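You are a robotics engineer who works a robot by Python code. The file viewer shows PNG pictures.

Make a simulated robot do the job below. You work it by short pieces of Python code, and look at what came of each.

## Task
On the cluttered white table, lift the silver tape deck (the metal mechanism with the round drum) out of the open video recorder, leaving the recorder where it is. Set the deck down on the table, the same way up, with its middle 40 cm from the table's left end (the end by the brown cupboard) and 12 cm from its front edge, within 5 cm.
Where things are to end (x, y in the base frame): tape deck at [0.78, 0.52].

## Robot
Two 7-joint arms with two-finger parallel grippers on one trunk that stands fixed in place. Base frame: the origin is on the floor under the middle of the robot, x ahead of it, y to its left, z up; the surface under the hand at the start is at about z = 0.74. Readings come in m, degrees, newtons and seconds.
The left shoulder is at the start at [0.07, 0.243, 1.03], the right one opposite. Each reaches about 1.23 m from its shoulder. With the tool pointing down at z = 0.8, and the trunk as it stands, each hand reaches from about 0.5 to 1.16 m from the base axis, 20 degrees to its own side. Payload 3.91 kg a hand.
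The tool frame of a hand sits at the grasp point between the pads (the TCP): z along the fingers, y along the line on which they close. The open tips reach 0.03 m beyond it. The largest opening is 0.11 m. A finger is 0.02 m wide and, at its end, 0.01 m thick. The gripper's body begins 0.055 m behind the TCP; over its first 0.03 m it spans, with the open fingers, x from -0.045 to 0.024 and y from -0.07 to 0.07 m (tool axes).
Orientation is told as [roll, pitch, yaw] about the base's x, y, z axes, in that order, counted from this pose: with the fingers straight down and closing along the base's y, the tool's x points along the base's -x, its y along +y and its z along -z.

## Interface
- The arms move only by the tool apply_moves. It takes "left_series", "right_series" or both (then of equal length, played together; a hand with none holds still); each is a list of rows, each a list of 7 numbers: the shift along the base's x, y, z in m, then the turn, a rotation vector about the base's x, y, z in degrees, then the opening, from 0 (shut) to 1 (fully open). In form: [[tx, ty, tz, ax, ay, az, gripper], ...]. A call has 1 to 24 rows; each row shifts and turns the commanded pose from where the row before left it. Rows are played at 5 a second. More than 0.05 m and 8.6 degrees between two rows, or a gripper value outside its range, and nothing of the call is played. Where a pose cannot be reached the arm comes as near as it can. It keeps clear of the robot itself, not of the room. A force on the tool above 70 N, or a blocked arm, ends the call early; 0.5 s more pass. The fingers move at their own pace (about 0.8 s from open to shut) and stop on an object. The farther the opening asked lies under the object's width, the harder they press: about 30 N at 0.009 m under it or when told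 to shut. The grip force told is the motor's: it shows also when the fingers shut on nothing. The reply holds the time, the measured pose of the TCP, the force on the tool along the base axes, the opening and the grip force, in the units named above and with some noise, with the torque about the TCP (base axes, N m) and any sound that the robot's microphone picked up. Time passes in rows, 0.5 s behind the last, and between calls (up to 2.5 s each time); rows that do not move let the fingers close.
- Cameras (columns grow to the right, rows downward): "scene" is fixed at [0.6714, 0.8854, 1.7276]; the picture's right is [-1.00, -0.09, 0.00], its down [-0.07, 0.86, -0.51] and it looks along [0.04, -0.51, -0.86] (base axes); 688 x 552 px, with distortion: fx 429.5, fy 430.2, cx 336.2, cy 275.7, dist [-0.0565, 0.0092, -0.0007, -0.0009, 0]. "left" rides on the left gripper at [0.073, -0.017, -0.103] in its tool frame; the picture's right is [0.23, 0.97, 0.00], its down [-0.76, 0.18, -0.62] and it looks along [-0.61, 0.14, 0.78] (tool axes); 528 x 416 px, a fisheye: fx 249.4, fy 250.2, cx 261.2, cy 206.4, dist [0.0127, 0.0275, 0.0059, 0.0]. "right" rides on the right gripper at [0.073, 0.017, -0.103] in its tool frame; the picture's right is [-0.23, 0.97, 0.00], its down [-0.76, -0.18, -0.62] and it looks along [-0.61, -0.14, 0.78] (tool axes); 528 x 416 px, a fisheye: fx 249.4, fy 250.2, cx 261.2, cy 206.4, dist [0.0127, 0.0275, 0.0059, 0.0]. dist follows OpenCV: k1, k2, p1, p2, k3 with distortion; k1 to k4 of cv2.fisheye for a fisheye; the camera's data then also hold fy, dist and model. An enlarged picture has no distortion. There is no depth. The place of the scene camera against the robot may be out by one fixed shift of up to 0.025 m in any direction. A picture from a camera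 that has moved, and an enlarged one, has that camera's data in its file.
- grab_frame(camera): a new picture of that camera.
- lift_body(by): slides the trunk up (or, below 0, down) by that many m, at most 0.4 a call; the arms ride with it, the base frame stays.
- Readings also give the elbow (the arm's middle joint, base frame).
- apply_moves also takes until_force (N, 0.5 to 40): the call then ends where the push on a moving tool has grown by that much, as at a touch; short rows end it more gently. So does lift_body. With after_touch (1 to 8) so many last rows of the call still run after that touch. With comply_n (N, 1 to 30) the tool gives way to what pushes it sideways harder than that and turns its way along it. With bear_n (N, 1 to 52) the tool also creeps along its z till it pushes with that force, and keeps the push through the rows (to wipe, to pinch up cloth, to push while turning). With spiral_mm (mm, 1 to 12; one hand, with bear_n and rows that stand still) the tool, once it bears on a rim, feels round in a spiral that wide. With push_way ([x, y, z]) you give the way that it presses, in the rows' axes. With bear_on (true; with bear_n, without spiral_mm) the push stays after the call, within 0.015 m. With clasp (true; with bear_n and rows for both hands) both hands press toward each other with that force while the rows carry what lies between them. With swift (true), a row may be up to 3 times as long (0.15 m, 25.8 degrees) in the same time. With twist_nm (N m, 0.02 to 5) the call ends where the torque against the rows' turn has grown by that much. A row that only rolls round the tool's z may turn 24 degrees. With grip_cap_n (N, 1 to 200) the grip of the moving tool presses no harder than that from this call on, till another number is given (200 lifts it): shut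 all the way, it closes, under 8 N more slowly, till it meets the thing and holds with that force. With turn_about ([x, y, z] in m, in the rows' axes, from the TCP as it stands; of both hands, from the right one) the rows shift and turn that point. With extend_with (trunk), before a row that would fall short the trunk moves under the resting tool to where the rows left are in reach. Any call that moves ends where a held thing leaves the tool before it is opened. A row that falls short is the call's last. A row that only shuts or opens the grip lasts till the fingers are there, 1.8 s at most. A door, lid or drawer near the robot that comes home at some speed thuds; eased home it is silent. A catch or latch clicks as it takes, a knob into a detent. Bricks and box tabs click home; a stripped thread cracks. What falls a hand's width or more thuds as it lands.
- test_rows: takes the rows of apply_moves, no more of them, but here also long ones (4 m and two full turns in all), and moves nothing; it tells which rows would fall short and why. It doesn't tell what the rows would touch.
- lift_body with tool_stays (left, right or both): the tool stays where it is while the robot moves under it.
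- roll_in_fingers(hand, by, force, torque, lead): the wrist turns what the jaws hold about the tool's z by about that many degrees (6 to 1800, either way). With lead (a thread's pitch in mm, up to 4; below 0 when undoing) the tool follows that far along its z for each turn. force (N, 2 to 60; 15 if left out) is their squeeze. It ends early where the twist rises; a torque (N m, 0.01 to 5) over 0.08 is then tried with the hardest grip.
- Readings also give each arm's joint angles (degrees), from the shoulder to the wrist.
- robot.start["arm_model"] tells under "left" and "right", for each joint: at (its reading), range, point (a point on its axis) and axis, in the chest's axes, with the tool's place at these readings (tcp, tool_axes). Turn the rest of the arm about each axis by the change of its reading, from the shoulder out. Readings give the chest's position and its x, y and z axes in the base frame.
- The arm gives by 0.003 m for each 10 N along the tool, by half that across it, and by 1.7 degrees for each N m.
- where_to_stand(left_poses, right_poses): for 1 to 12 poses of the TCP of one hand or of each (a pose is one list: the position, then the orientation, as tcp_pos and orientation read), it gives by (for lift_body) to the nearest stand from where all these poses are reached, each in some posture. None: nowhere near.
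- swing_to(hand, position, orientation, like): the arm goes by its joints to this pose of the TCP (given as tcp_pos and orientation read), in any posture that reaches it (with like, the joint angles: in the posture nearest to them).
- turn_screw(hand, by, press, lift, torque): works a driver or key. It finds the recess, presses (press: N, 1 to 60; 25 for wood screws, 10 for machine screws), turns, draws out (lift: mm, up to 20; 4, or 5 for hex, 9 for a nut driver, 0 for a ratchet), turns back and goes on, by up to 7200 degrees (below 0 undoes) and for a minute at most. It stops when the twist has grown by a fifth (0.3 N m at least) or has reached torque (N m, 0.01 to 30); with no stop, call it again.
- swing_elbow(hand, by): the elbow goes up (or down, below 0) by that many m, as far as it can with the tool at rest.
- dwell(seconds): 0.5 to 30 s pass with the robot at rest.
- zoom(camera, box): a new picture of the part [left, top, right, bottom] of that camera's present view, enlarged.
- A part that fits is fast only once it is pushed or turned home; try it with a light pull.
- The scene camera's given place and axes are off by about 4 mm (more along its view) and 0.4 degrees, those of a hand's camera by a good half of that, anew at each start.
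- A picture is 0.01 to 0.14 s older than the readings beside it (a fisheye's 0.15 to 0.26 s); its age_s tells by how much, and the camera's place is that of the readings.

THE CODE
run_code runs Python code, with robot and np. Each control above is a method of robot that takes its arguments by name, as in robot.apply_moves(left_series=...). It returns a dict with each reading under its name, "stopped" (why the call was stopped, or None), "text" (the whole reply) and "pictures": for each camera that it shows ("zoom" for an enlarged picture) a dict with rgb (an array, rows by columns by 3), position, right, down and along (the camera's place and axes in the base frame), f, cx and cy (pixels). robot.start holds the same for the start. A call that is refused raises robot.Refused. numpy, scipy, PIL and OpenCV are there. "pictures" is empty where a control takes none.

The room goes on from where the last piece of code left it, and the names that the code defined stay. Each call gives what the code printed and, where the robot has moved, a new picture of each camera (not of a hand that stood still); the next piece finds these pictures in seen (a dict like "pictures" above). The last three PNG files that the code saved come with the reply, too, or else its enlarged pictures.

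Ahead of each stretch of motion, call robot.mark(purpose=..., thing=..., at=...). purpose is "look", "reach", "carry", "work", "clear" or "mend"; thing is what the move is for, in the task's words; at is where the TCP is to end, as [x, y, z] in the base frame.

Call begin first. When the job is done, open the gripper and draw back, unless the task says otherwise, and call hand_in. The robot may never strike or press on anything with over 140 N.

Request:
begin()

```text
The code runs in /workdir/runs/start0.
clock: 0.0
left_tcp_pos: [0.6849, 0.5629, 0.9872]
left_orientation: [-0.1, 0.1, -0.1]
left_contact_force: [0.6, -0.5, 0.7]
left_ft_torque: [-0.02, -0.02, -0.01]
left_gripper_width: 0.1097
left_gripper_force: 0.1
left_joint angles: [65.2, 71.2, -41.9, 103.8, 87.5, -115.1, 28.6]
left_elbow: [0.2623, 0.7457, 0.9734]
right_tcp_pos: [0.8266, -0.2024, 0.9673]
right_orientation: [-0.1, 0.0, 0.0]
right_contact_force: [0.1, 0.3, -0.1]
right_ft_torque: [0.02, 0.0, 0.02]
right_gripper_width: 0.1099
right_gripper_force: 0.2
right_joint angles: [77.6, 37.0, -57.2, 94.8, 80.9, -115.4, 52.8]
right_elbow: [0.5141, -0.5423, 0.9532]
trunk travel left (down, up): [-0.475, 0.465]
chest position: [0.0085, 0.0015, 1.0307]
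chest axes: [[1.0, -0.0002, -0.0092], [0.0002, 1.0, -0.0022], [0.0092, 0.0022, 1.0]]
at 0 s; pictures: scene, right, left
```

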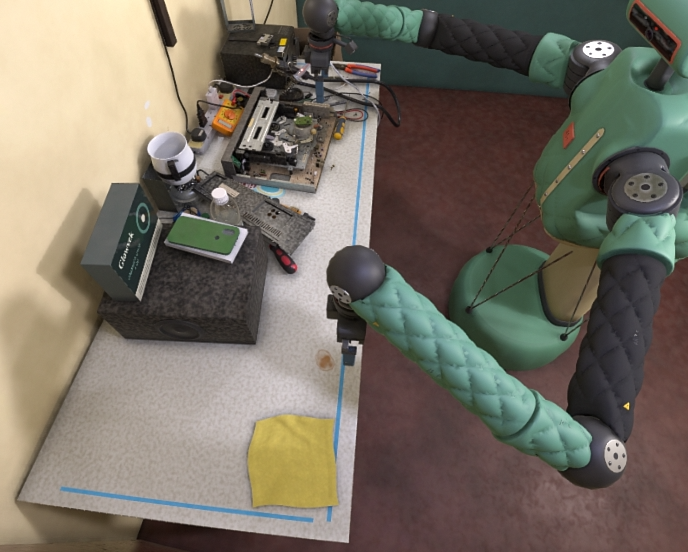

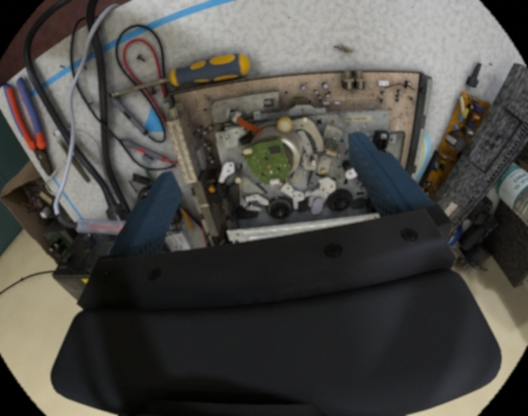

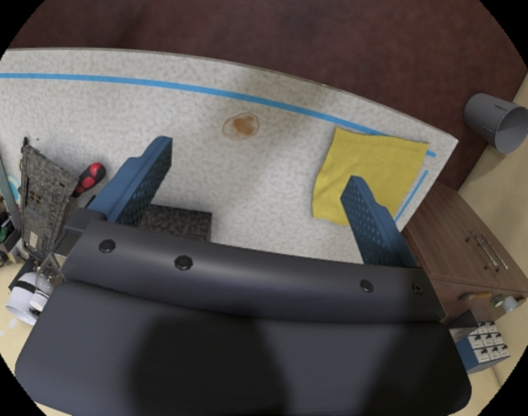

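```python
import numpy as np, cv2
from PIL import Image
print(robot.start.keys())
for k,v in robot.start['pictures'].items():
    print(k,{a:b for a,b in v.items() if a!='rgb'})
print(robot.start['arm_model'])
z1=robot.zoom(camera='scene',box=[210,70,360,200])
z2=robot.zoom(camera='right',box=[160,50,440,260])
print(z1['text']);print(z2['text'])
for z in (z1,z2):
    p=z['pictures']['zoom']; print({a:b for a,b in p.items() if a!='rgb'},p['rgb'].shape)
```

```text
dict_keys(['stopped', 'text', 'clock', 'left_tcp_pos', 'left_orientation', 'left_contact_force', 'left_ft_torque', 'left_gripper_width', 'left_gripper_force', 'left_joint angles', 'left_elbow', 'right_tcp_pos', 'right_orientation', 'right_contact_force', 'right_ft_torque', 'right_gripper_width', 'right_gripper_force', 'right_joint angles', 'right_elbow', 'trunk travel left (down, up)', 'chest position', 'chest axes', 'pictures', 'arm_model'])
scene {'position': array([0.6714, 0.8854, 1.7276]), 'right': array([-0.9962, -0.0868,  0.    ]), 'down': array([-0.0745,  0.8556, -0.5122]), 'along': array([ 0.0445, -0.5103, -0.8589]), 'f': 429.5, 'cx': 336.2, 'cy': 275.7, 'fy': 430.2, 'dist': array([-0.0565,  0.0092, -0.0007, -0.0009,  0.    ]), 'model': 'radial', 'age_s': 0.086}
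right {'position': array([ 0.7544, -0.1844,  1.0691]), 'right': array([ 0.2275,  0.9738, -0.0017]), 'down': array([ 0.7616, -0.1768,  0.6235]), 'along': array([ 0.6069, -0.1431, -0.7819]), 'f': 249.4, 'cx': 261.2, 'cy': 206.4, 'fy': 250.2, 'dist': array([0.0127, 0.0275, 0.0059, 0.    ]), 'model': 'fisheye', 'age_s': 0.237}
left {'position': array([0.6137, 0.5467, 1.091 ]), 'right': array([-0.2285,  0.9735,  0.001 ]), 'down': array([0.7625, 0.1784, 0.6218]), 'along': array([ 0.6052,  0.1429, -0.7831]), 'f': 249.4, 'cx': 261.2, 'cy': 206.4, 'fy': 250.2, 'dist': array([0.0127, 0.0275, 0.0059, 0.    ]), 'model': 'fisheye', 'age_s': 0.194}
{'left': {'at': [65.17, 71.17, -41.91, 103.75, 87.49, -115.14, 28.6], 'range': [[-66.0, 170.0], [-23.0, 147.0], [-147.0, 147.0], [2.0, 144.0], [-164.0, 164.0], [-115.0, 115.0], [-172.0, 172.0]], 'point': [[0.0605, 0.1536, 0.0016], [0.0605, 0.2402, 0.0018], [0.1082, 0.3938, -0.0194], [0.2523, 0.7442, -0.0534], [0.3965, 0.7069, 0.0154], [0.6637, 0.559, 0.1636], [0.6646, 0.5593, 0.1086]], 'axis': [[0.0, -1.0, -0.0022], [0.4115, -0.002, 0.9114], [-0.2942, -0.9468, 0.1308], [0.367, -0.2382, -0.8992], [-0.7872, 0.4354, -0.4367], [-0.479, -0.8777, -0.0117], [-0.0172, -0.0039, 0.9998]], 'slides': [False, False, False, False, False, False, False], 'tcp': [0.667, 0.5598, -0.0264], 'tool_axes': [[-0.9999, 0.0005, -0.0172], [0.0005, 1.0, 0.0039], [0.0172, 0.0039, -0.9998]]}, 'right': {'at': [77.62, 36.99, -57.15, 94.76, 80.93, -115.41, 52.75], 'range': [[-66.0, 170.0], [-23.0, 147.0], [-147.0, 147.0], [2.0, 144.0], [-164.0, 164.0], [-115.0, 115.0], [-172.0, 172.0]], 'point': [[0.0605, -0.1582, 0.001], [0.0605, -0.2448, 0.0008], [0.1873, -0.3423, -0.0261], [0.5058, -0.5451, -0.0728], [0.6227, -0.4506, -0.0072], [0.8057, -0.207, 0.1424], [0.8067, -0.2068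, 0.0874]], 'axis': [[0.0, -1.0, -0.0022], [-0.2054, 0.0022, -0.9787], [0.7818, -0.6012, -0.1654], [-0.1468, -0.4352, 0.8883], [0.5392, 0.7177, 0.4408], [0.7958, -0.6054, 0.0123], [0.0176, 0.0029, -0.9998]], 'slides': [False, False, False, False, False, False, False], 'tcp': [0.809, -0.2064, -0.0475], 'tool_axes': [[-0.9998, 0.0002, -0.0176], [0.0001, 1.0, 0.0029], [0.0176, 0.0029, -0.9998]]}}
4.12 times; it has an f, cx and cy of its own
1.43 times; it has an f, cx and cy of its own
{'position': array([0.6714, 0.8854, 1.7276]), 'right': array([-0.9962, -0.0868,  0.    ]), 'down': array([-0.0745,  0.8556, -0.5122]), 'along': array([ 0.0445, -0.5103, -0.8589]), 'f': 1770.2, 'cx': 558.2, 'cy': 859.8, 'age_s': 0.086} (548, 688, 3)
{'position': array([ 0.7544, -0.1844,  1.0691]), 'right': array([ 0.2275,  0.9738, -0.0017]), 'down': array([ 0.7616, -0.1768,  0.6235]), 'along': array([ 0.6069, -0.1431, -0.7819]), 'f': 356.7, 'cx': 175.0, 'cy': 371.4, 'age_s': 0.237} (528, 528, 3)
at 0 s; pictures: 002_zoom.png, 003_zoom.png
```

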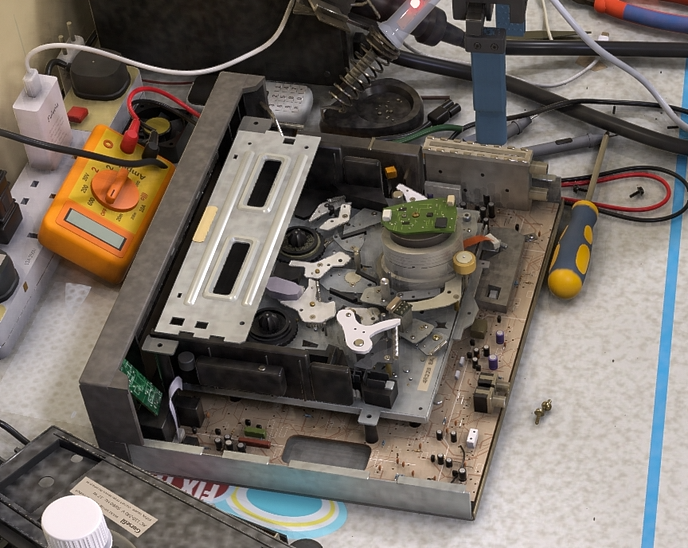

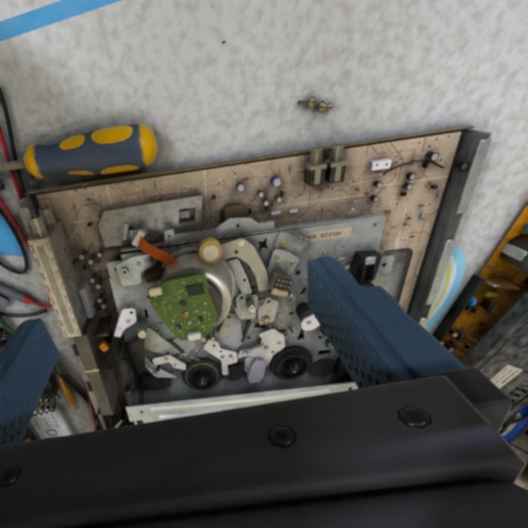

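```python
S0=robot.start['pictures']
def info(p): return {a:b for a,b in p.items() if a!='rgb'}
def ray(p,u,v):
    m=p.get('model')
    fy=p.get('fy',p['f'])
    K=np.array([[p['f'],0,p['cx']],[0,fy,p['cy']],[0,0,1.]])
    pt=np.array([[[u,v]]],float)
    if m=='fisheye':
        x,y=cv2.fisheye.undistortPoints(pt,K,np.array(p['dist'],float))[0,0]
    elif m=='radial':
        x,y=cv2.undistortPoints(pt,K,np.array(p['dist'],float))[0,0]
    else:
        x,y=(u-p['cx'])/p['f'],(v-p['cy'])/fy
    d=x*np.array(p['right'])+y*np.array(p['down'])+np.array(p['along'])
    return np.array(p['position'],float),d/np.linalg.norm(d)
def atz(p,u,v,z):
    o,d=ray(p,u,v); return o+d*(z-o[2])/d[2]
def tri(*obs):
    A=np.zeros((3,3));b=np.zeros(3);R=[]
    for p,u,v in obs:
        o,d=ray(p,u,v);M=np.eye(3)-np.outer(d,d);A+=M;b+=M@o;R.append((o,M))
    X=np.linalg.solve(A,b)
    return X,[float(np.linalg.norm(M@(X-o))) for o,M in R]
def proj(p,X):
    X=np.atleast_2d(np.array(X,float))-p['position']
    c=np.stack([X@p['right'],X@p['down'],X@p['along']],1)
    fy=p.get('fy',p['f'])
    K=np.array([[p['f'],0,p['cx']],[0,fy,p['cy']],[0,0,1.]])
    m=p.get('model')
    if m=='fisheye':
        return cv2.fisheye.projectPoints(c[:,None,:],np.zeros(3),np.zeros(3),K,np.array(p['dist'],float))[0][:,0]
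    if m=='radial':
        return cv2.projectPoints(c,np.zeros(3),np.zeros(3),K,np.array(p['dist'],float))[0][:,0]
    return np.stack([c[:,0]/c[:,2]*p['f']+p['cx'],c[:,1]/c[:,2]*fy+p['cy']],1)
np.set_printoptions(precision=4,suppress=True)
ZS=z1['pictures']['zoom'];ZR=z2['pictures']['zoom']
za=robot.zoom(camera='scene',box=[235,90,345,180])['pictures']['zoom']
zb=robot.zoom(camera='right',box=[215,90,335,220])['pictures']['zoom']
zc=robot.zoom(camera='right',box=[280,90,400,250])['pictures']['zoom']
for z in (za,zb,zc): print(info(z),z['rgb'].shape)
```

```text
{'position': array([0.6714, 0.8854, 1.7276]), 'right': array([-0.9962, -0.0868,  0.    ]), 'down': array([-0.0745,  0.8556, -0.5122]), 'along': array([ 0.0445, -0.5103, -0.8589]), 'f': 2562.1, 'cx': 622.5, 'cy': 1119.0, 'age_s': 0.086} (548, 688, 3)
{'position': array([ 0.7544, -0.1844,  1.0691]), 'right': array([ 0.2275,  0.9738, -0.0017]), 'down': array([ 0.7616, -0.1768,  0.6235]), 'along': array([ 0.6069, -0.1431, -0.7819]), 'f': 924.9, 'cx': 205.5, 'cy': 475.9, 'age_s': 0.237} (528, 528, 3)
{'position': array([ 0.7544, -0.1844,  1.0691]), 'right': array([ 0.2275,  0.9738, -0.0017]), 'down': array([ 0.7616, -0.1768,  0.6235]), 'along': array([ 0.6069, -0.1431, -0.7819]), 'f': 702.0, 'cx': 3.3, 'cy': 390.9, 'age_s': 0.237} (528, 528, 3)
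at 0 s; pictures: 004_zoom.png, 005_zoom.png, 006_zoom.png
```

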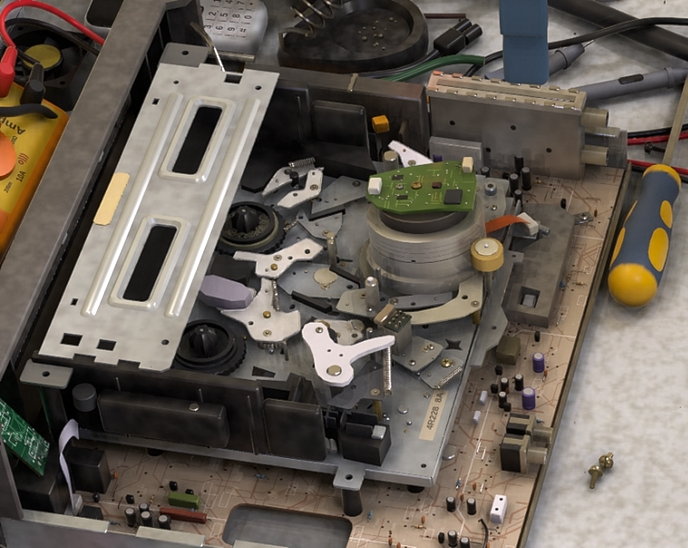

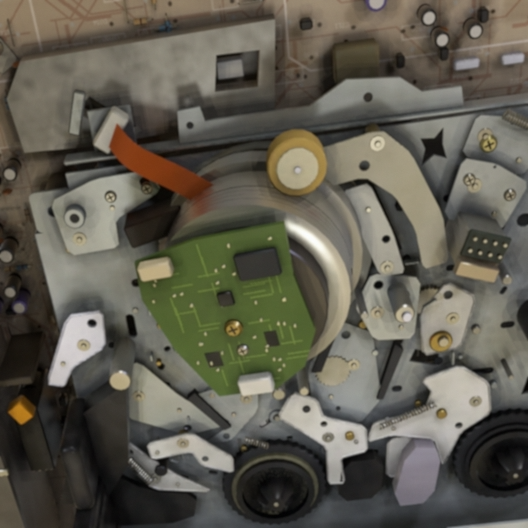

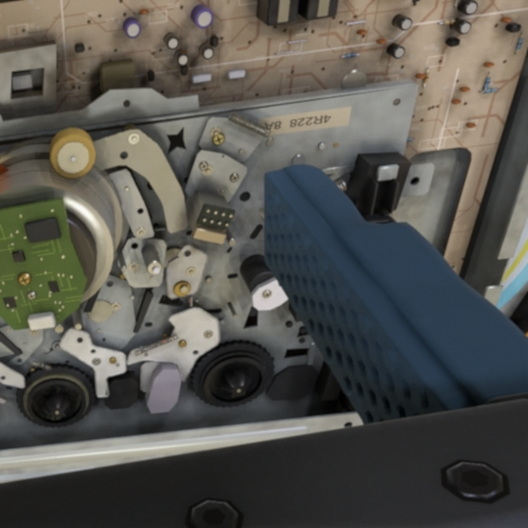

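```python
F={'roller':((za,487,247),(zb,296,168)),
'boardscrew':((za,417,185),(zb,233,327)),
'orange':((za,380,121),(zb,21,407)),
'reelL':((za,202,335),(zc,238,382)),
'reelR':((za,244,212),(zb,275,484)),
'cornerFL':((za,434,478),(zc,415,84)),
'tabL':((za,347,477),(zc,415,179)),
'screws':((za,600,468),(ZR,315,104)),
'star':((za,452,345),(zb,433,146)),
'conn1':((za,375,183),(zb,256,384)),
'conn2':((za,468,162),(zb,155,269)),
'chip':((za,453,196),(zb,257,265)),
'purple':((za,538,357),(zc,131,27)),
'purple2':((za,528,393),(zc,202,15)),
'pcbcorner':((ZS,474,517),(ZR,474,127)),
}
for k,o in F.items():
    X,e=tri(*o);print(k,X,np.round(e,4))
```

```text
roller [ 0.8423 -0.1804  0.8158] [0.0078 0.0078]
boardscrew [ 0.8792 -0.2055  0.8325] [0.0063 0.0063]
orange [ 0.9093 -0.2846  0.8075] [0.0041 0.0041]
reelL [ 0.9802 -0.1206  0.7987] [0.0037 0.0037]
reelR [ 0.97   -0.2086  0.8022] [0.0009 0.0009]
cornerFL [ 0.8563 -0.0471  0.7821] [0.0084 0.0084]
tabL [ 0.8977 -0.0428  0.7833] [0.0062 0.0062]
screws [ 0.7772 -0.09    0.7507] [0.009 0.009]
star [ 0.8569 -0.1387  0.7859] [0.0073 0.0073]
conn1 [ 0.8997 -0.2028  0.8341] [0.0053 0.0053]
conn2 [ 0.8549 -0.2223  0.835 ] [0.0067 0.0067]
chip [ 0.8597 -0.1951  0.8354] [0.0069 0.0069]
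purple [ 0.8146 -0.15    0.7698] [0.0083 0.0083]
purple2 [ 0.8169 -0.1232  0.7694] [0.008 0.008]
pcbcorner [0.8169 0.022  0.7536] [0.0091 0.0091]
at 0 s; pictures: none, as the robot has not moved
```

```python
zd=robot.zoom(camera='scene',box=[300,290,400,380])['pictures']['zoom']
ze=robot.zoom(camera='scene',box=[280,30,380,120])['pictures']['zoom']
zf=robot.zoom(camera='left',box=[200,80,470,240])['pictures']['zoom']
for z in (zd,ze,zf): print(info(z),z['rgb'].shape)
L=np.array(robot.start['left_tcp_pos']);R=np.array(robot.start['right_tcp_pos'])
for s in (1,-1):
    print('L',s,proj(zd,L+[0,s*0.06,-0.03]),'R',proj(ze,R+[0,s*0.06,-0.03]))
```

```text
{'position': array([0.6714, 0.8854, 1.7276]), 'right': array([-0.9962, -0.0868,  0.    ]), 'down': array([-0.0745,  0.8556, -0.5122]), 'along': array([ 0.0445, -0.5103, -0.8589]), 'f': 2604.1, 'cx': 259.3, 'cy': -86.8, 'age_s': 0.086} (548, 688, 3)
{'position': array([0.6714, 0.8854, 1.7276]), 'right': array([-0.9962, -0.0868,  0.    ]), 'down': array([-0.0745,  0.8556, -0.5122]), 'along': array([ 0.0445, -0.5103, -0.8589]), 'f': 2526.1, 'cx': 380.0, 'cy': 1468.0, 'age_s': 0.086} (548, 688, 3)
{'position': array([0.6137, 0.5467, 1.091 ]), 'right': array([-0.2285,  0.9735,  0.001 ]), 'down': array([0.7625, 0.1784, 0.6218]), 'along': array([ 0.6052,  0.1429, -0.7831]), 'f': 363.7, 'cx': 98.9, 'cy': 361.8, 'age_s': 0.194} (528, 528, 3)
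L 1 [[289.8339 465.9001]] R [[243.4917 453.2102]]
L -1 [[319.2857 114.6256]] R [[270.7613 298.0935]]
at 0 s; pictures: 007_zoom.png, 008_zoom.png, 009_zoom.png
```

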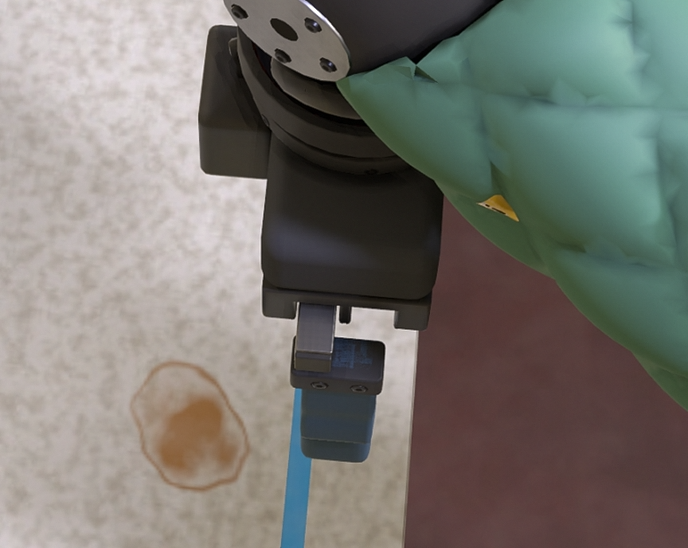

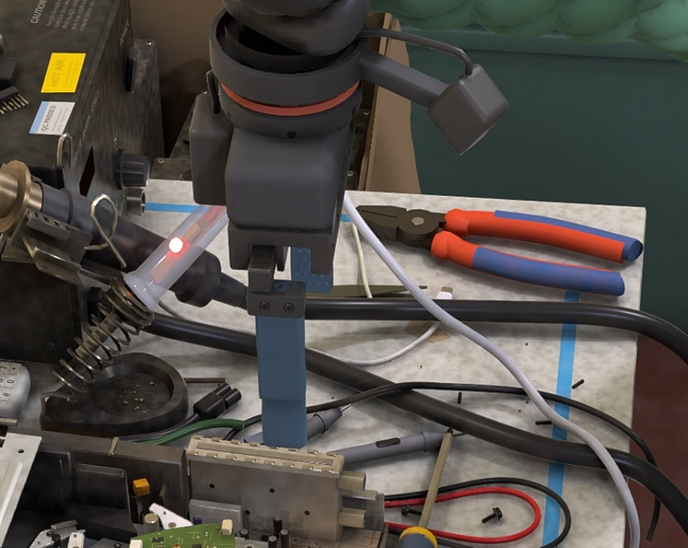

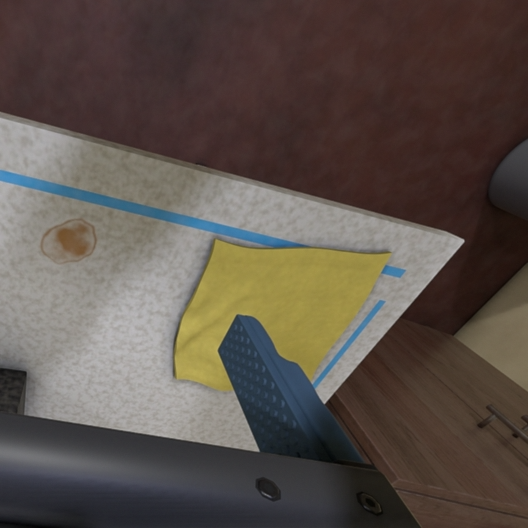

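```python
zg=robot.zoom(camera='scene',box=[230,400,380,550])['pictures']['zoom']
zh=robot.zoom(camera='scene',box=[0,300,360,550])['pictures']['zoom']
zi=robot.zoom(camera='right',box=[0,0,260,220])['pictures']['zoom']
for z in (zg,zh,zi): print(info(z),z['rgb'].shape)
```

```text
{'position': array([0.6714, 0.8854, 1.7276]), 'right': array([-0.9962, -0.0868,  0.    ]), 'down': array([-0.0745,  0.8556, -0.5122]), 'along': array([ 0.0445, -0.5103, -0.8589]), 'f': 1503.8, 'cx': 455.5, 'cy': -437.1, 'age_s': 0.086} (548, 688, 3)
{'position': array([0.6714, 0.8854, 1.7276]), 'right': array([-0.9962, -0.0868,  0.    ]), 'down': array([-0.0745,  0.8556, -0.5122]), 'along': array([ 0.0445, -0.5103, -0.8589]), 'f': 780.6, 'cx': 643.4, 'cy': 2.4, 'age_s': 0.086} (548, 688, 3)
{'position': array([ 0.7544, -0.1844,  1.0691]), 'right': array([ 0.2275,  0.9738, -0.0017]), 'down': array([ 0.7616, -0.1768,  0.6235]), 'along': array([ 0.6069, -0.1431, -0.7819]), 'f': 237.2, 'cx': 508.6, 'cy': 508.6, 'age_s': 0.237} (528, 528, 3)
at 0 s; pictures: 010_zoom.png, 011_zoom.png, 012_zoom.png
```

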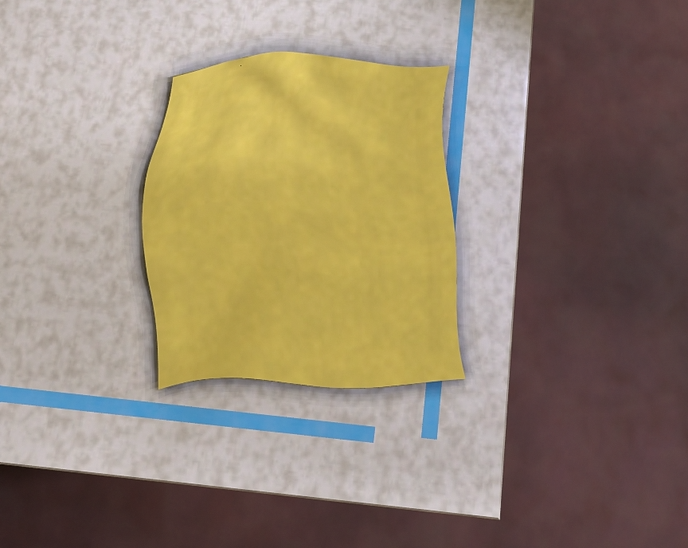

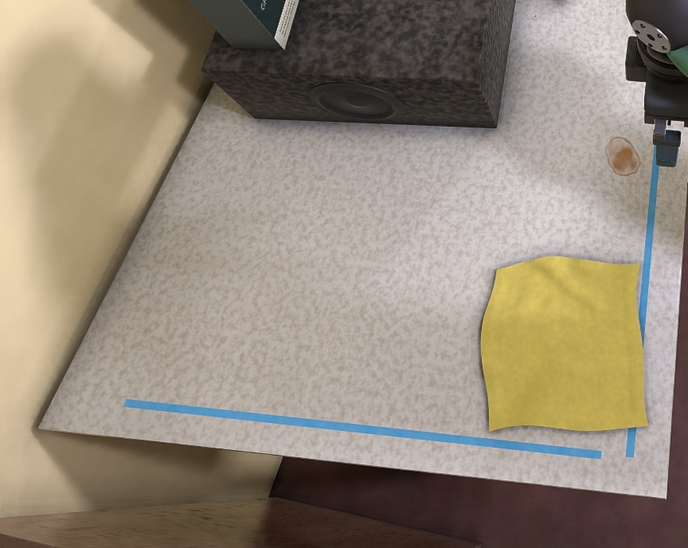

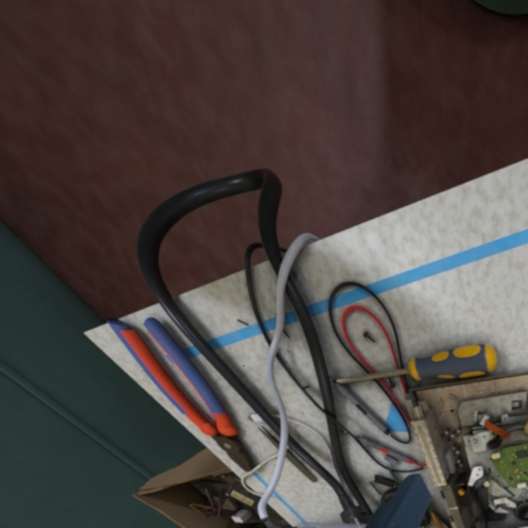

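```python
from scipy.optimize import least_squares
from scipy.spatial.transform import Rotation as Rot
def cam_of(p):
    pos=np.array(p['position'])
    if abs(pos[2]-1.7276)<1e-3: return 'scene'
    return 'left' if pos[1]>0.3 else 'right'
T={'stain':((zd,190,427),(zf,69,241)),
'tcornerL':((zg,500,518),(zf,464,239)),
'tape1':((zg,429,438),(zf,404,273)),
'tape2':((zg,374,435),(zf,382,301)),
'tcornerR':((ze,645,207),(zi,84,332)),
'screwT':((ze,492,516),(zi,369,337)),
}
G={'cl1':((zg,448,66),(zf,216,239)),'cl2':((zg,465,379),(zf,391,253)),'cl3':((zg,173,77),(zf,176,377)),
   'sdtip':((ze,449,431),(zi,336,382))}
def corr(p,x):
    i={'scene':0,'right':1,'left':2}[cam_of(p)]
    d=x[6*i:6*i+3];Rm=Rot.from_rotvec(x[6*i+3:6*i+6]).as_matrix()
    q=dict(p);q['position']=np.array(p['position'])+d
    for k in('right','down','along'): q[k]=Rm@np.array(p[k])
    return q
def res(x):
    r=[]
    for k,o in list(F.items())+list(T.items())+list(G.items()):
        X,e=tri(*[(corr(p,x),u,v) for p,u,v in o])
        for p,u,v in o:
            oo,d=ray(corr(p,x),u,v);M=np.eye(3)-np.outer(d,d);r+=list(M@(X-oo)/0.001)
        if k in T: r.append((X[2]-x[18])/0.002)
    r+=list((proj(corr(zd,x),L+[0,0.063,-0.028])[0]-[334,460])/5)
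    r+=list((proj(corr(ze,x),R+[0,0.063,-0.028])[0]-[285,447])/4)
    r+=list(x[0:3]/0.015)+list(x[3:6]/0.005)
    for i in(1,2): r+=list(x[6*i:6*i+3]/0.002)+list(x[6*i+3:6*i+6]/0.003)
    r.append((x[18]-0.74)/0.01)
    return np.array(r)
x0=np.zeros(19);x0[18]=0.74
sol=least_squares(res,x0,loss='soft_l1');xc=sol.x;print(xc,sol.cost)
P={}
for k,o in list(F.items())+list(T.items())+list(G.items()):
    X,e=tri(*[(corr(p,xc),u,v) for p,u,v in o]);P[k]=X;print(k,X,np.round(e,4))
print(proj(corr(zd,xc),L+[0,0.063,-0.028]),proj(corr(ze,xc),R+[0,0.063,-0.028]))
```

```text
[ 0.0153  0.0046 -0.0002  0.0016  0.0043  0.0077 -0.0007 -0.0005  0.0031
 -0.0005 -0.0018  0.0003 -0.0006 -0.0028 -0.0001 -0.0012  0.0005 -0.0009
  0.7433] 13.933723786628887
roller [ 0.8565 -0.182   0.8019] [0.0003 0.0003]
boardscrew [ 0.8966 -0.2098  0.8157] [0.0004 0.0004]
orange [ 0.931  -0.2985  0.7834] [0.0004 0.0004]
reelL [ 0.9984 -0.1182  0.7865] [0.0004 0.0004]
reelR [ 0.9909 -0.2125  0.7853] [0.0027 0.0027]
cornerFL [ 0.8683 -0.0422  0.7739] [0.001 0.001]
tabL [ 0.9111 -0.0373  0.7745] [0.0003 0.0003]
screws [ 0.7872 -0.0873  0.7434] [0. 0.]
star [ 0.8705 -0.1377  0.7739] [0.0001 0.0001]
conn1 [ 0.9182 -0.2068  0.8175] [0.0002 0.0002]
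conn2 [ 0.8715 -0.2284  0.8172] [0.0001 0.0001]
chip [ 0.8757 -0.1982  0.8198] [0.0003 0.0003]
purple [ 0.8264 -0.1494  0.7588] [0.0003 0.0003]
purple2 [ 0.8284 -0.1214  0.7595] [0.0004 0.0004]
pcbcorner [0.827  0.0278 0.7478] [0.0011 0.0011]
stain [0.7428 0.5447 0.7438] [0.0001 0.0001]
tcornerL [0.6552 0.9168 0.7409] [0.0002 0.0002]
tape1 [0.6979 0.8826 0.7445] [0.0005 0.0005]
tape2 [0.73   0.8838 0.7441] [0.0005 0.0005]
tcornerR [ 0.6572 -0.6497  0.7431] [0.0001 0.0001]
screwT [ 0.7337 -0.3423  0.7429] [0.0002 0.0002]
cl1 [0.7074 0.6796 0.7494] [0. 0.]
cl2 [0.6812 0.8514 0.7484] [0.0004 0.0004]
cl3 [0.8781 0.7033 0.7504] [0.0005 0.0005]
sdtip [ 0.7643 -0.4021  0.7533] [0.0001 0.0001]
[[336.3892 458.0349]] [[285.2482 442.3121]]
at 0 s; pictures: none, as the robot has not moved
```

```python
def ortho(p,z,xr,yr,s=2000,grid=0.02):
    # image up = +x, image left = +y
    H=int((xr[1]-xr[0])*s);W=int((yr[1]-yr[0])*s)
    xs=xr[1]-np.arange(H)/s;ys=yr[1]-np.arange(W)/s
    Y,X=np.meshgrid(ys,xs)
    uv=proj(p,np.stack([X.ravel(),Y.ravel(),np.full(X.size,z)],1)).astype(np.float32).reshape(H,W,2)
    im=cv2.remap(p['rgb'],uv[...,0],uv[...,1],cv2.INTER_CUBIC).copy()
    for x in np.arange(np.ceil(xr[0]/grid)*grid,xr[1],grid):
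        r=int((xr[1]-x)*s);cv2.line(im,(0,r),(10,r),(255,0,0),1);cv2.putText(im,'%.2f'%x,(12,r+4),0,0.35,(255,255,0),1)
    for y in np.arange(np.ceil(yr[0]/grid)*grid,yr[1],grid):
        c=int((yr[1]-y)*s);cv2.line(im,(c,0),(c,10),(255,0,0),1);cv2.putText(im,'%.2f'%y,(c-16,22),0,0.33,(255,255,0),1)
    return im
cZS=corr(ZS,xc);cza=corr(za,xc);cZR=corr(ZR,xc)
Image.fromarray(ortho(cZS,0.774,(0.76,1.16),(-0.38,0.06))).save('o1.png')
Image.fromarray(ortho(cZR,0.774,(0.76,1.16),(-0.38,0.06))).save('o2.png')
Image.fromarray(ortho(cZS,0.82,(0.76,1.16),(-0.38,0.06))).save('o3.png')
```

```text
at 0 s; pictures: o1.png, o2.png, o3.png
```

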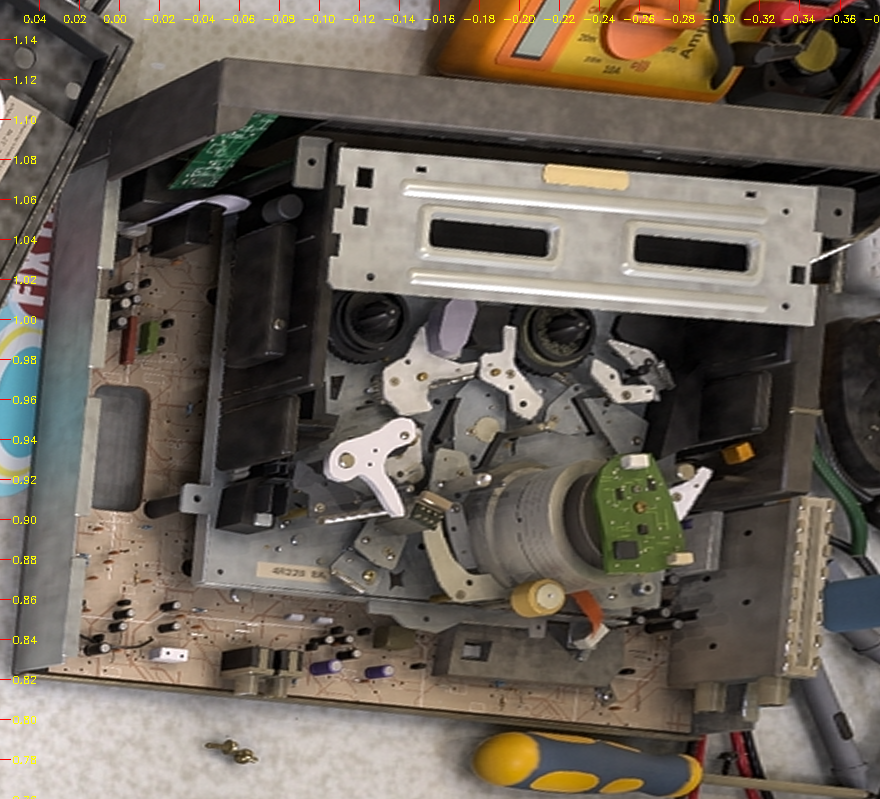

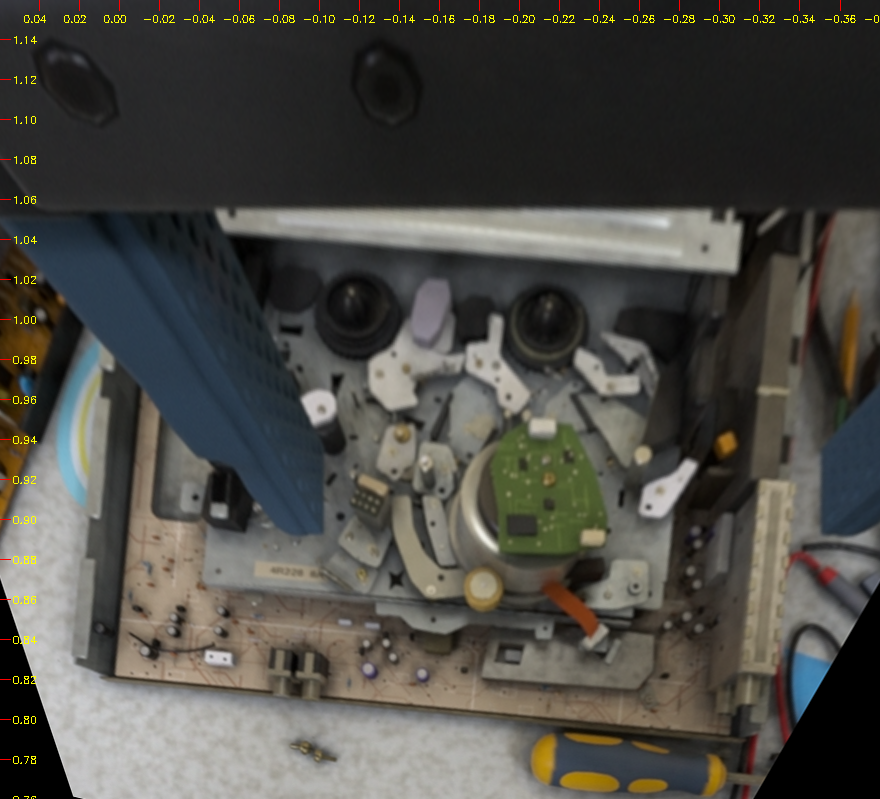

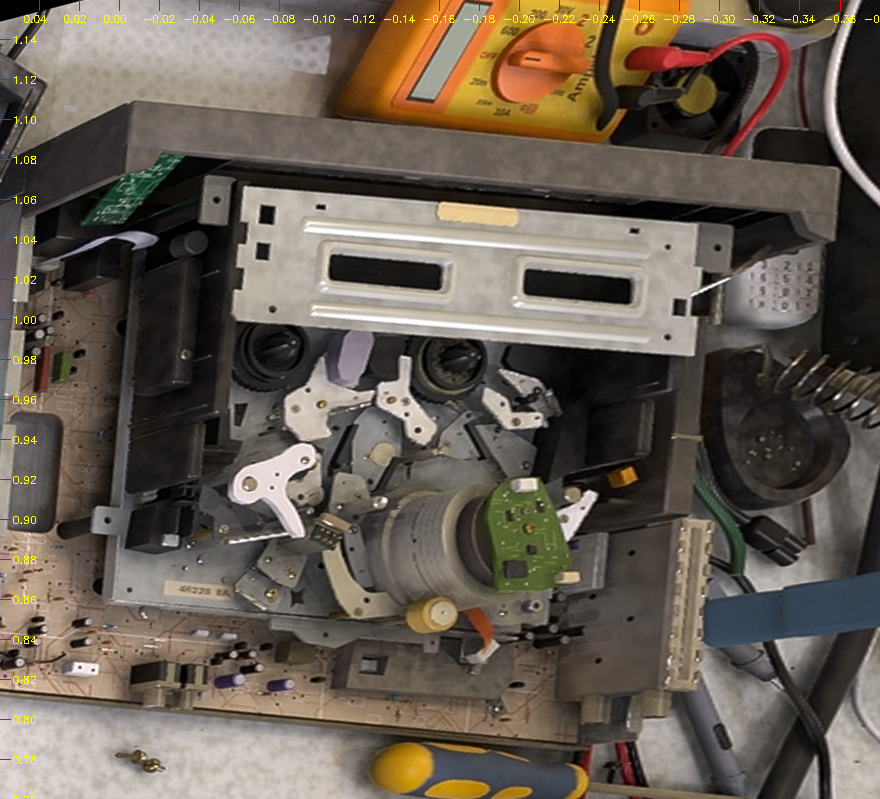

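```python
zj=robot.zoom(camera='scene',box=[280,105,330,150])['pictures']['zoom']
print(info(zj))
a=cv2.resize(zj['rgb'],None,fx=1.5,fy=1.5,interpolation=cv2.INTER_CUBIC)
Image.fromarray(a).save('a.png')
zk=robot.zoom(camera='scene',box=[130,160,370,360])['pictures']['zoom']
zl=robot.zoom(camera='left',box=[0,110,240,290])['pictures']['zoom']
Image.fromarray(zk['rgb']).save('b.png');Image.fromarray(zl['rgb']).save('c.png')
```

```text
{'position': array([0.6714, 0.8854, 1.7276]), 'right': array([-0.9962, -0.0868,  0.    ]), 'down': array([-0.0745,  0.8556, -0.5122]), 'along': array([ 0.0445, -0.5103, -0.8589]), 'f': 5129.0, 'cx': 718.9, 'cy': 2052.8, 'age_s': 0.086}
at 0 s; pictures: a.png, b.png, c.png
```

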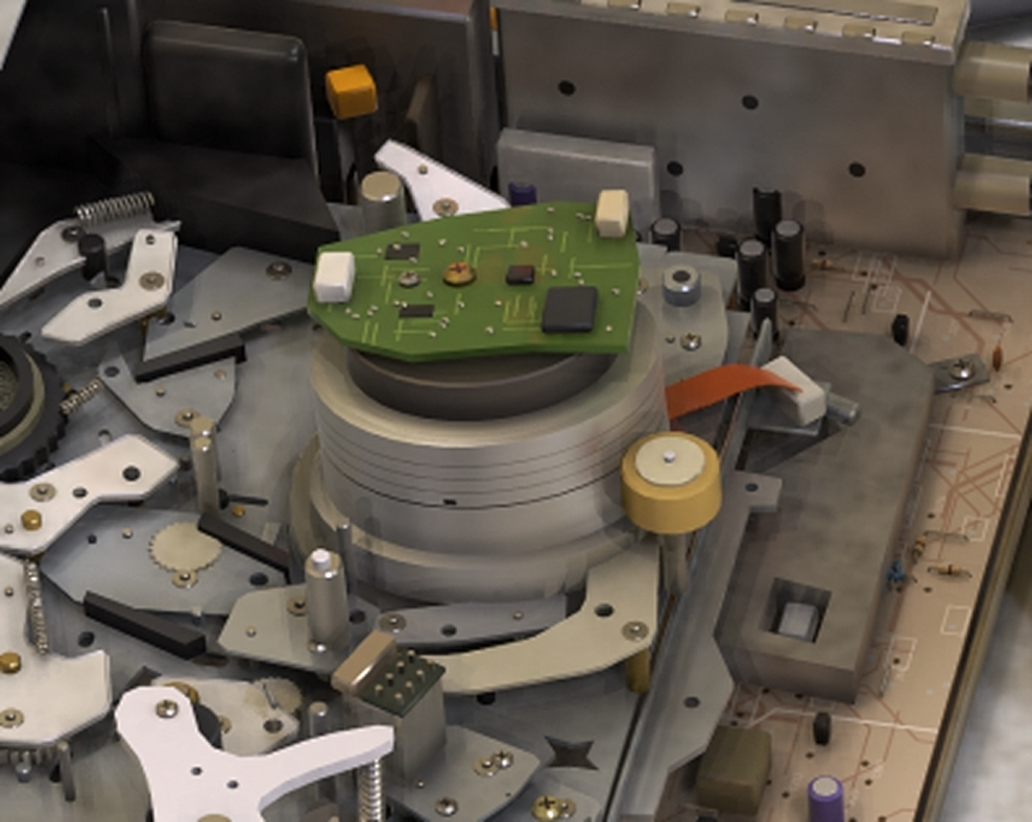

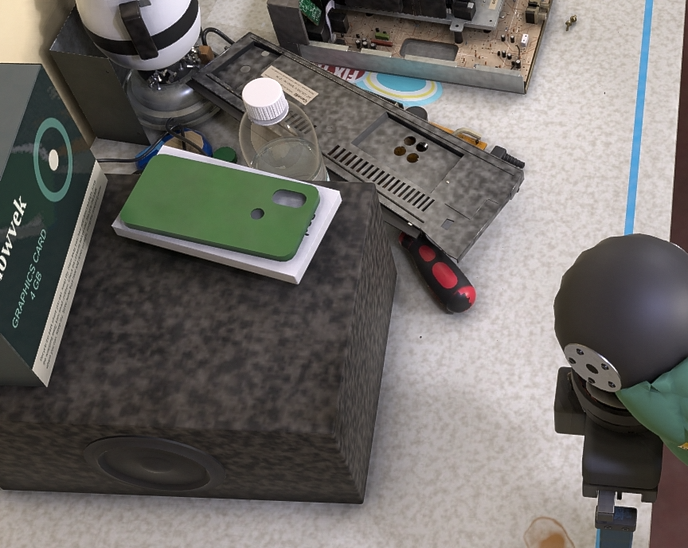

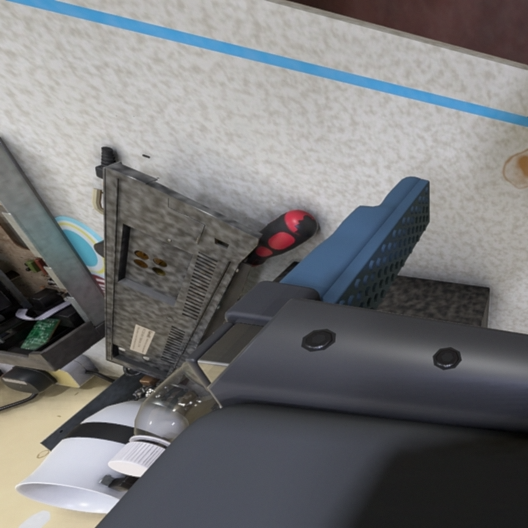

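```python
C=lambda p:corr(p,xc)
print('speaker bottom corner',tri((C(zk),363,503),(C(zl),489,287)),atz(C(zk),363,503,0.743),atz(C(zk),397,272,0.743),atz(C(zk),100,494,0.743))
for z in (0.83,0.85,0.87,0.89): print(z,atz(C(zk),334,433,z),atz(C(zk),374,183,z))
print('cap',tri((C(zk),263,92),(C(zl),128,467)))
print('cover',tri((C(zk),524,168),(C(zl),112,163)),tri((C(zk),458,262),(C(zl),260,232)))
print('redsd',atz(C(zk),465,302,0.755))
print('bridge hole',tri((C(za),233,78),(C(ZR),139,411)),tri((C(za),246,95),(C(ZR),139,411)))
print('bridge hole2',tri((C(za),163,342),(C(zc),349,424)))
print('bridge FR corner',tri((C(za),279,73),(C(ZR),127,406)),'FL',tri((C(za),169,372),(C(zc),357,412)))
print('iron',tri((C(ze),176,244),(C(S0['right']),103,226)))
print('white lever',tri((C(za),318,331),(C(zc),268,295)))
# drum model overlay
def circ(c,r,n):
    n=np.array(n,float);n/=np.linalg.norm(n);a=np.cross(n,[0,1,0]);a/=np.linalg.norm(a);b=np.cross(n,a)
    t=np.linspace(0,2*np.pi,200)[:,None];return np.array(c)+r*(np.cos(t)*a+np.sin(t)*b)
ptsA=np.array([[312,372],[322,400],[360,428],[420,446],[480,447],[540,436],[600,412],[640,380],[658,345]])/1.5
ptsB=np.array([[290,213],[320,232],[342,265],[346,300],[335,335],[315,356]])
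def rr(x):
    c=circ(x[:3],x[3],[x[4],x[5],1]);r=[]
    for p,pts in((C(zj),ptsA),(C(zb),ptsB)):
        uv=proj(p,c)
        r+=[np.min(np.linalg.norm(uv-q,axis=1)) for q in pts]
    r+=[x[4]/0.1,(x[5]+0.15)/0.1]
    return r
s=least_squares(rr,[0.895,-0.205,0.805,0.031,0,-0.15]);print(s.x,s.cost)
```

```text
speaker bottom corner (array([0.9143, 0.5214, 0.7451]), [0.00017991147699825626, 0.00017991147699828104]) [0.9147 0.5208 0.743 ] [0.9275 0.2736 0.743 ] [1.1524 0.5351 0.743 ]
0.83 [0.9309 0.4937 0.83  ] [0.9462 0.2293 0.83  ]
0.85 [0.9255 0.5025 0.85  ] [0.9404 0.2441 0.85  ]
0.87 [0.92   0.5113 0.87  ] [0.9346 0.2588 0.87  ]
0.89 [0.9146 0.5202 0.89  ] [0.9288 0.2735 0.89  ]
cap (array([1.0243, 0.233 , 0.9557]), [0.0004577315670971913, 0.0004577315670972295])
cover (array([0.8129, 0.1615, 0.7792]), [0.0034968020406254334, 0.003496802040625132]) (array([0.8607, 0.281 , 0.783 ]), [0.0003814554080753372, 0.000381455408075259])
redsd [0.8521 0.3092 0.755 ]
bridge hole (array([ 1.0047, -0.2835,  0.8122]), [0.0048657061988461895, 0.004865706198845761]) (array([ 1.0009, -0.2812,  0.809 ]), [0.000530956626378509, 0.0005309566263784259])
bridge hole2 (array([ 1.0062, -0.0752,  0.8207]), [0.00026188290252774943, 0.0002618829025274725])
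bridge FR corner (array([ 0.9823, -0.2872,  0.8195]), [0.00012706994134470786, 0.00012706994134435454]) FL (array([ 1.0053, -0.0675,  0.8108]), [0.002994944249126373, 0.0029949442491260907])
iron (array([ 0.9393, -0.5004,  0.8029]), [0.005393589354615387, 0.005393589354615396])
white lever (array([ 0.9349, -0.1083,  0.8047]), [0.0007693058834381933, 0.0007693058834382548])
[ 0.8923 -0.2037  0.8068  0.0313  0.0551 -0.0907] 13.852427212919494
at 0 s; pictures: none, as the robot has not moved
```

```python
print('ribbon a',tri((C(zj),667/1.5,402/1.5),(C(zb),205,190)),'b',tri((C(zj),795/1.5,388/1.5),(C(zb),120,130)))
print('post',tri((C(zj),203/1.5,425/1.5),(C(zb),307,388)))
print('guide',tri((C(zj),321/1.5,556/1.5),(C(zb),407,316)))
print('bc1',tri((C(zj),630/1.5,347/1.5),(C(zb),285,222)),'bc2',tri((C(zj),632/1.5,208/1.5),(C(zb),137,246)),'bc3',tri((C(zj),318/1.5,247/1.5),(C(zb),221,394)),'bc4',tri((C(zj),400/1.5,355/1.5),(C(zb),315,328)))
for yaw in (116,-64):
    rows=[[0.892-R[0],-0.204-R[1],0.89-R[2],0,0,yaw,0.8],[0,0,-0.07,0,0,0,0.8],[0,0,0.11,0,0,0,0.8],[-0.19,0.2,0,0,0,0,0.8],[0,0.49,0,0,0,4,0.8],[0,0,-0.135,0,0,0,0.8]]
    lrows=[[0,0,0,0,0,0,1],[0,0,0,0,0,0,1],[0,0,0,0,0,0,1],[-0.12,0.22,0.02,0,0,0,1],[0,0,0,0,0,0,1],[0,0,0,0,0,0,1]]
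    print(yaw,robot.test_rows(right_series=rows,left_series=lrows)['text'])
```

```text
ribbon a (array([ 0.8614, -0.2107,  0.7901]), [0.0003628653407095902, 0.0003628653407097413]) b (array([ 0.8416, -0.2338,  0.7757]), [0.0005886610053016638, 0.000588661005301547])
post (array([ 0.9408, -0.1917,  0.7935]), [0.0008465394600247395, 0.0008465394600247385])
guide (array([ 0.9146, -0.1544,  0.7998]), [0.00029814357339929854, 0.00029814357339948003])
bc1 (array([ 0.8638, -0.1878,  0.821 ]), [0.00041954143025336625, 0.0004195414302533561]) bc2 (array([ 0.8675, -0.2331,  0.812 ]), [0.0018113821404829478, 0.0018113821404831029]) bc3 (array([ 0.9236, -0.2196,  0.8113]), [0.000129967860256659, 0.00012996786025650412]) bc4 (array([ 0.9029, -0.185 ,  0.8176]), [0.000684618004619194, 0.0006846180046192192])
116 right hand would fall short: row 5, 6 (row 5: joint 2 at its end (1 is at the shoulder); short by 0.005 m and 0.0 degrees; no clear posture reaches the last pose from here; it does with the tool turned by [13.0, 7.0, 0.0] degrees about the base axes; with extend_with the robot looks for a place from which the rows are in reach)
-64 right hand would fall short: row 5, 6 (row 5: joint 2 at its end (1 is at the shoulder); short by 0.007 m and 0.0 degrees; no clear posture reaches the last pose from here; it does with the tool turned by [13.0, 7.0, 0.0] degrees about the base axes; with extend_with the robot looks for a place from which the rows are in reach)
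at 0 s; pictures: scene
```

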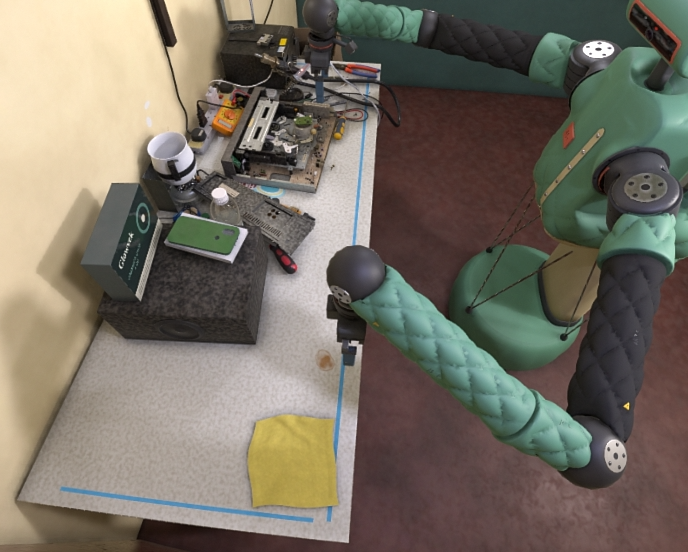

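```python
for yaw in (116,-64):
    rows=[[0.892-L[0],-0.204-L[1],0.92-L[2],0,0,yaw,0.8],[0,0,-0.10,0,0,0,0.8],[0,0,0.11,0,0,0,0.8],[-0.19,0.2,0,0,0,0,0.8],[0,0.49,0,0,0,4,0.8],[0,0,-0.135,0,0,0,0.8]]
    rrows=[[-0.2,-0.3,0.05,0,0,0,1]]+[[0,0,0,0,0,0,1]]*5
    print('L',yaw,robot.test_rows(left_series=rows,right_series=rrows)['text'])
for tx,ty in ((0.71,0.485),(0.71,0.475),(0.72,0.485),(0.71,0.46),(0.73,0.47)):
  for yaw in (116,-64):
    rows=[[0.892-R[0],-0.204-R[1],0.89-R[2],0,0,yaw,0.8],[0,0,-0.07,0,0,0,0.8],[0,0,0.11,0,0,0,0.8],[tx-0.892,0.2,0,0,0,0,0.8],[0,ty+0.004,-0.05,0,0,4,0.8],[0,0,-0.085,0,0,0,0.8]]
    lrows=[[0,0,0,0,0,0,1],[0,0,0,0,0,0,1],[0,0,0,0,0,0,1],[-0.12,0.22,0.02,0,0,0,1],[0,0,0,0,0,0,1],[0,0,0,0,0,0,1]]
    print('R',tx,ty,yaw,robot.test_rows(right_series=rows,left_series=lrows)['text'][:200])
print(robot.where_to_stand(right_poses=[[0.892,-0.204,0.82,0,0,116],[0.71,0.485,0.795,0,0,120],[0.71,0.485,0.9,0,0,120]])['text'])
print(robot.where_to_stand(left_poses=[[0.892,-0.204,0.82,0,0,-64],[0.892,-0.204,0.93,0,0,-64],[0.71,0.485,0.795,0,0,-60],[0.71,0.485,0.9,0,0,-60]])['text'])
```

```text
L 116 every row is in reach
L -64 every row is in reach
R 0.71 0.485 116 right hand would fall short: row 5, 6 (row 5: joint 2 at its end (1 is at the shoulder); short by 0.005 m and 0.0 degrees; no clear posture reaches the last pose from here; it does with the tool turne
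R 0.71 0.485 -64 right hand would fall short: row 5, 6 (row 5: joint 2 at its end (1 is at the shoulder); short by 0.006 m and 0.0 degrees; no clear posture reaches the last pose from here; it does with the tool turne
R 0.71 0.475 116 every row is in reach
R 0.71 0.475 -64 every row is in reach
R 0.72 0.485 116 right hand would fall short: row 5, 6 (row 5: joint 2 at its end (1 is at the shoulder); short by 0.008 m and 0.0 degrees; no clear posture reaches the last pose from here; it does with the tool turne
R 0.72 0.485 -64 right hand would fall short: row 5, 6 (row 5: joint 2 at its end (1 is at the shoulder); short by 0.01 m and 0.0 degrees; no clear posture reaches the last pose from here; it does with the tool turned
R 0.71 0.46 116 every row is in reach
R 0.71 0.46 -64 every row is in reach
R 0.73 0.47 116 every row is in reach
R 0.73 0.47 -64 every row is in reach
by: None
by: 0.3
at 0 s; pictures: scene
```

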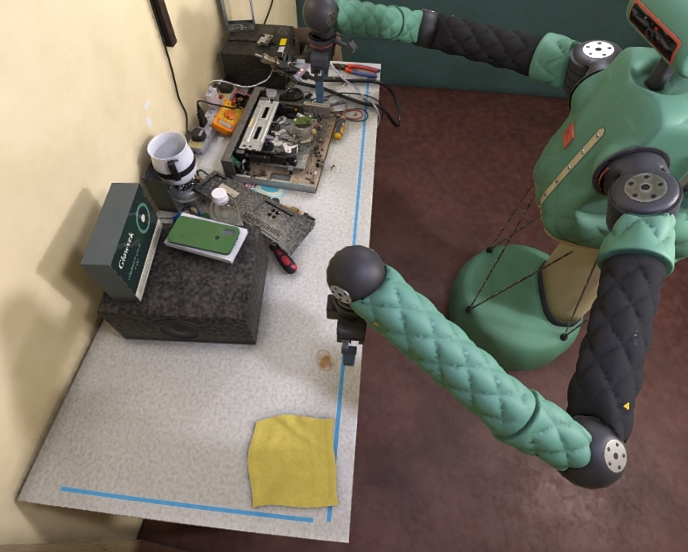

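```python
AM=robot.start['arm_model'];chp=np.array(robot.start['chest position']);cha=np.array(robot.start['chest axes'])
def fk(h,q):
    m=AM[h];Rm=np.eye(3);t=np.zeros(3);pts=[]
    for i in range(7):
        p=np.array(m['point'][i]);a=np.array(m['axis'][i]);Ri=Rot.from_rotvec(a/np.linalg.norm(a)*np.radians(q[i]-m['at'][i])).as_matrix()
        pts.append(Rm@p+t)
        t=Rm@(p-Ri@p)+t;Rm=Rm@Ri
    tcp=Rm@np.array(m['tcp'])+t;ax=Rm@np.array(m['tool_axes']).T
    return cha.T@tcp+chp,cha.T@ax,[cha.T@p+chp for p in pts]
R0=np.diag([-1.,1,-1])
def toolR(o): return Rot.from_euler('xyz',o,degrees=True).as_matrix()@R0
def ik(h,pos,o,q0):
    rg=np.array(AM[h]['range']);Rt=toolR(o)
    def f(q):
        p,a,_=fk(h,q);return np.r_[(p-pos)*1000,Rot.from_matrix(a@Rt.T).as_rotvec()*300,(q-q0)*0.01]
    s=least_squares(f,np.clip(q0,rg[:,0]+.01,rg[:,1]-.01),bounds=(rg[:,0],rg[:,1]));return s.x,np.linalg.norm(s.fun[:3])
print(fk('right',AM['right']['at'])[:2])
for yaw in (116,-64):
    q=np.array(AM['right']['at']);q[6]-=yaw
    for pos,dy in (([0.892,-0.204,0.82],0),([0.892,-0.204,0.92],0),([0.72,0,0.92],2),([0.70,0.25,0.9],4),([0.71,0.47,0.85],4),([0.71,0.47,0.795],4)):
        q,e=ik('right',np.array(pos),[0,0,yaw+dy],q);print(yaw,pos,np.round(q,0),round(e,1),fk('right',q)[2][3])
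```

```text
(array([ 0.817 , -0.2052,  0.9762]), array([[-1.    ,  0.0003,  0.0084],
       [ 0.0004,  1.    ,  0.0007],
       [-0.0084,  0.0007, -1.    ]]))
116 [0.892, -0.204, 0.82] [  71.   34.  -63.   84.   72. -104.  -72.] 0.0 [ 0.5176 -0.5169  0.8981]
116 [0.892, -0.204, 0.92] [  77.   33.  -61.   83.   76. -110.  -71.] 0.0 [ 0.5325 -0.5106  0.9446]
116 [0.72, 0, 0.92] [  74.   24.  -62.  104.   80. -114.  -43.] 0.0 [ 0.5629 -0.4321  0.912 ]
116 [0.7, 0.25, 0.9] [  77.    0.  -68.   88.   75. -111.  -38.] 0.0 [ 0.5993 -0.2113  0.9236]
116 [0.71, 0.47, 0.85] [ 82. -23. -76.  54.  74. -99. -45.] 0.0 [0.549  0.0012 0.9705]
116 [0.71, 0.47, 0.795] [ 78. -23. -79.  54.  72. -96. -45.] 0.0 [ 0.5454 -0.0007  0.9415]
-64 [0.892, -0.204, 0.82] [  71.   34.  -63.   84.   72. -104.  108.] 0.0 [ 0.5175 -0.5169  0.8981]
-64 [0.892, -0.204, 0.92] [  77.   33.  -61.   83.   76. -110.  109.] 0.0 [ 0.5325 -0.5107  0.9446]
-64 [0.72, 0, 0.92] [  74.   24.  -62.  104.   80. -114.  137.] 0.0 [ 0.5629 -0.4322  0.912 ]
-64 [0.7, 0.25, 0.9] [  77.    0.  -68.   88.   75. -111.  142.] 0.0 [ 0.5993 -0.2114  0.9236]
-64 [0.71, 0.47, 0.85] [ 82. -23. -76.  54.  74. -99. 135.] 0.0 [0.5489 0.0011 0.9699]
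-64 [0.71, 0.47, 0.795] [ 78. -23. -79.  54.  72. -96. 135.] 0.0 [ 0.5453 -0.0008  0.941 ]
at 0 s; pictures: none, as the robot has not moved
```

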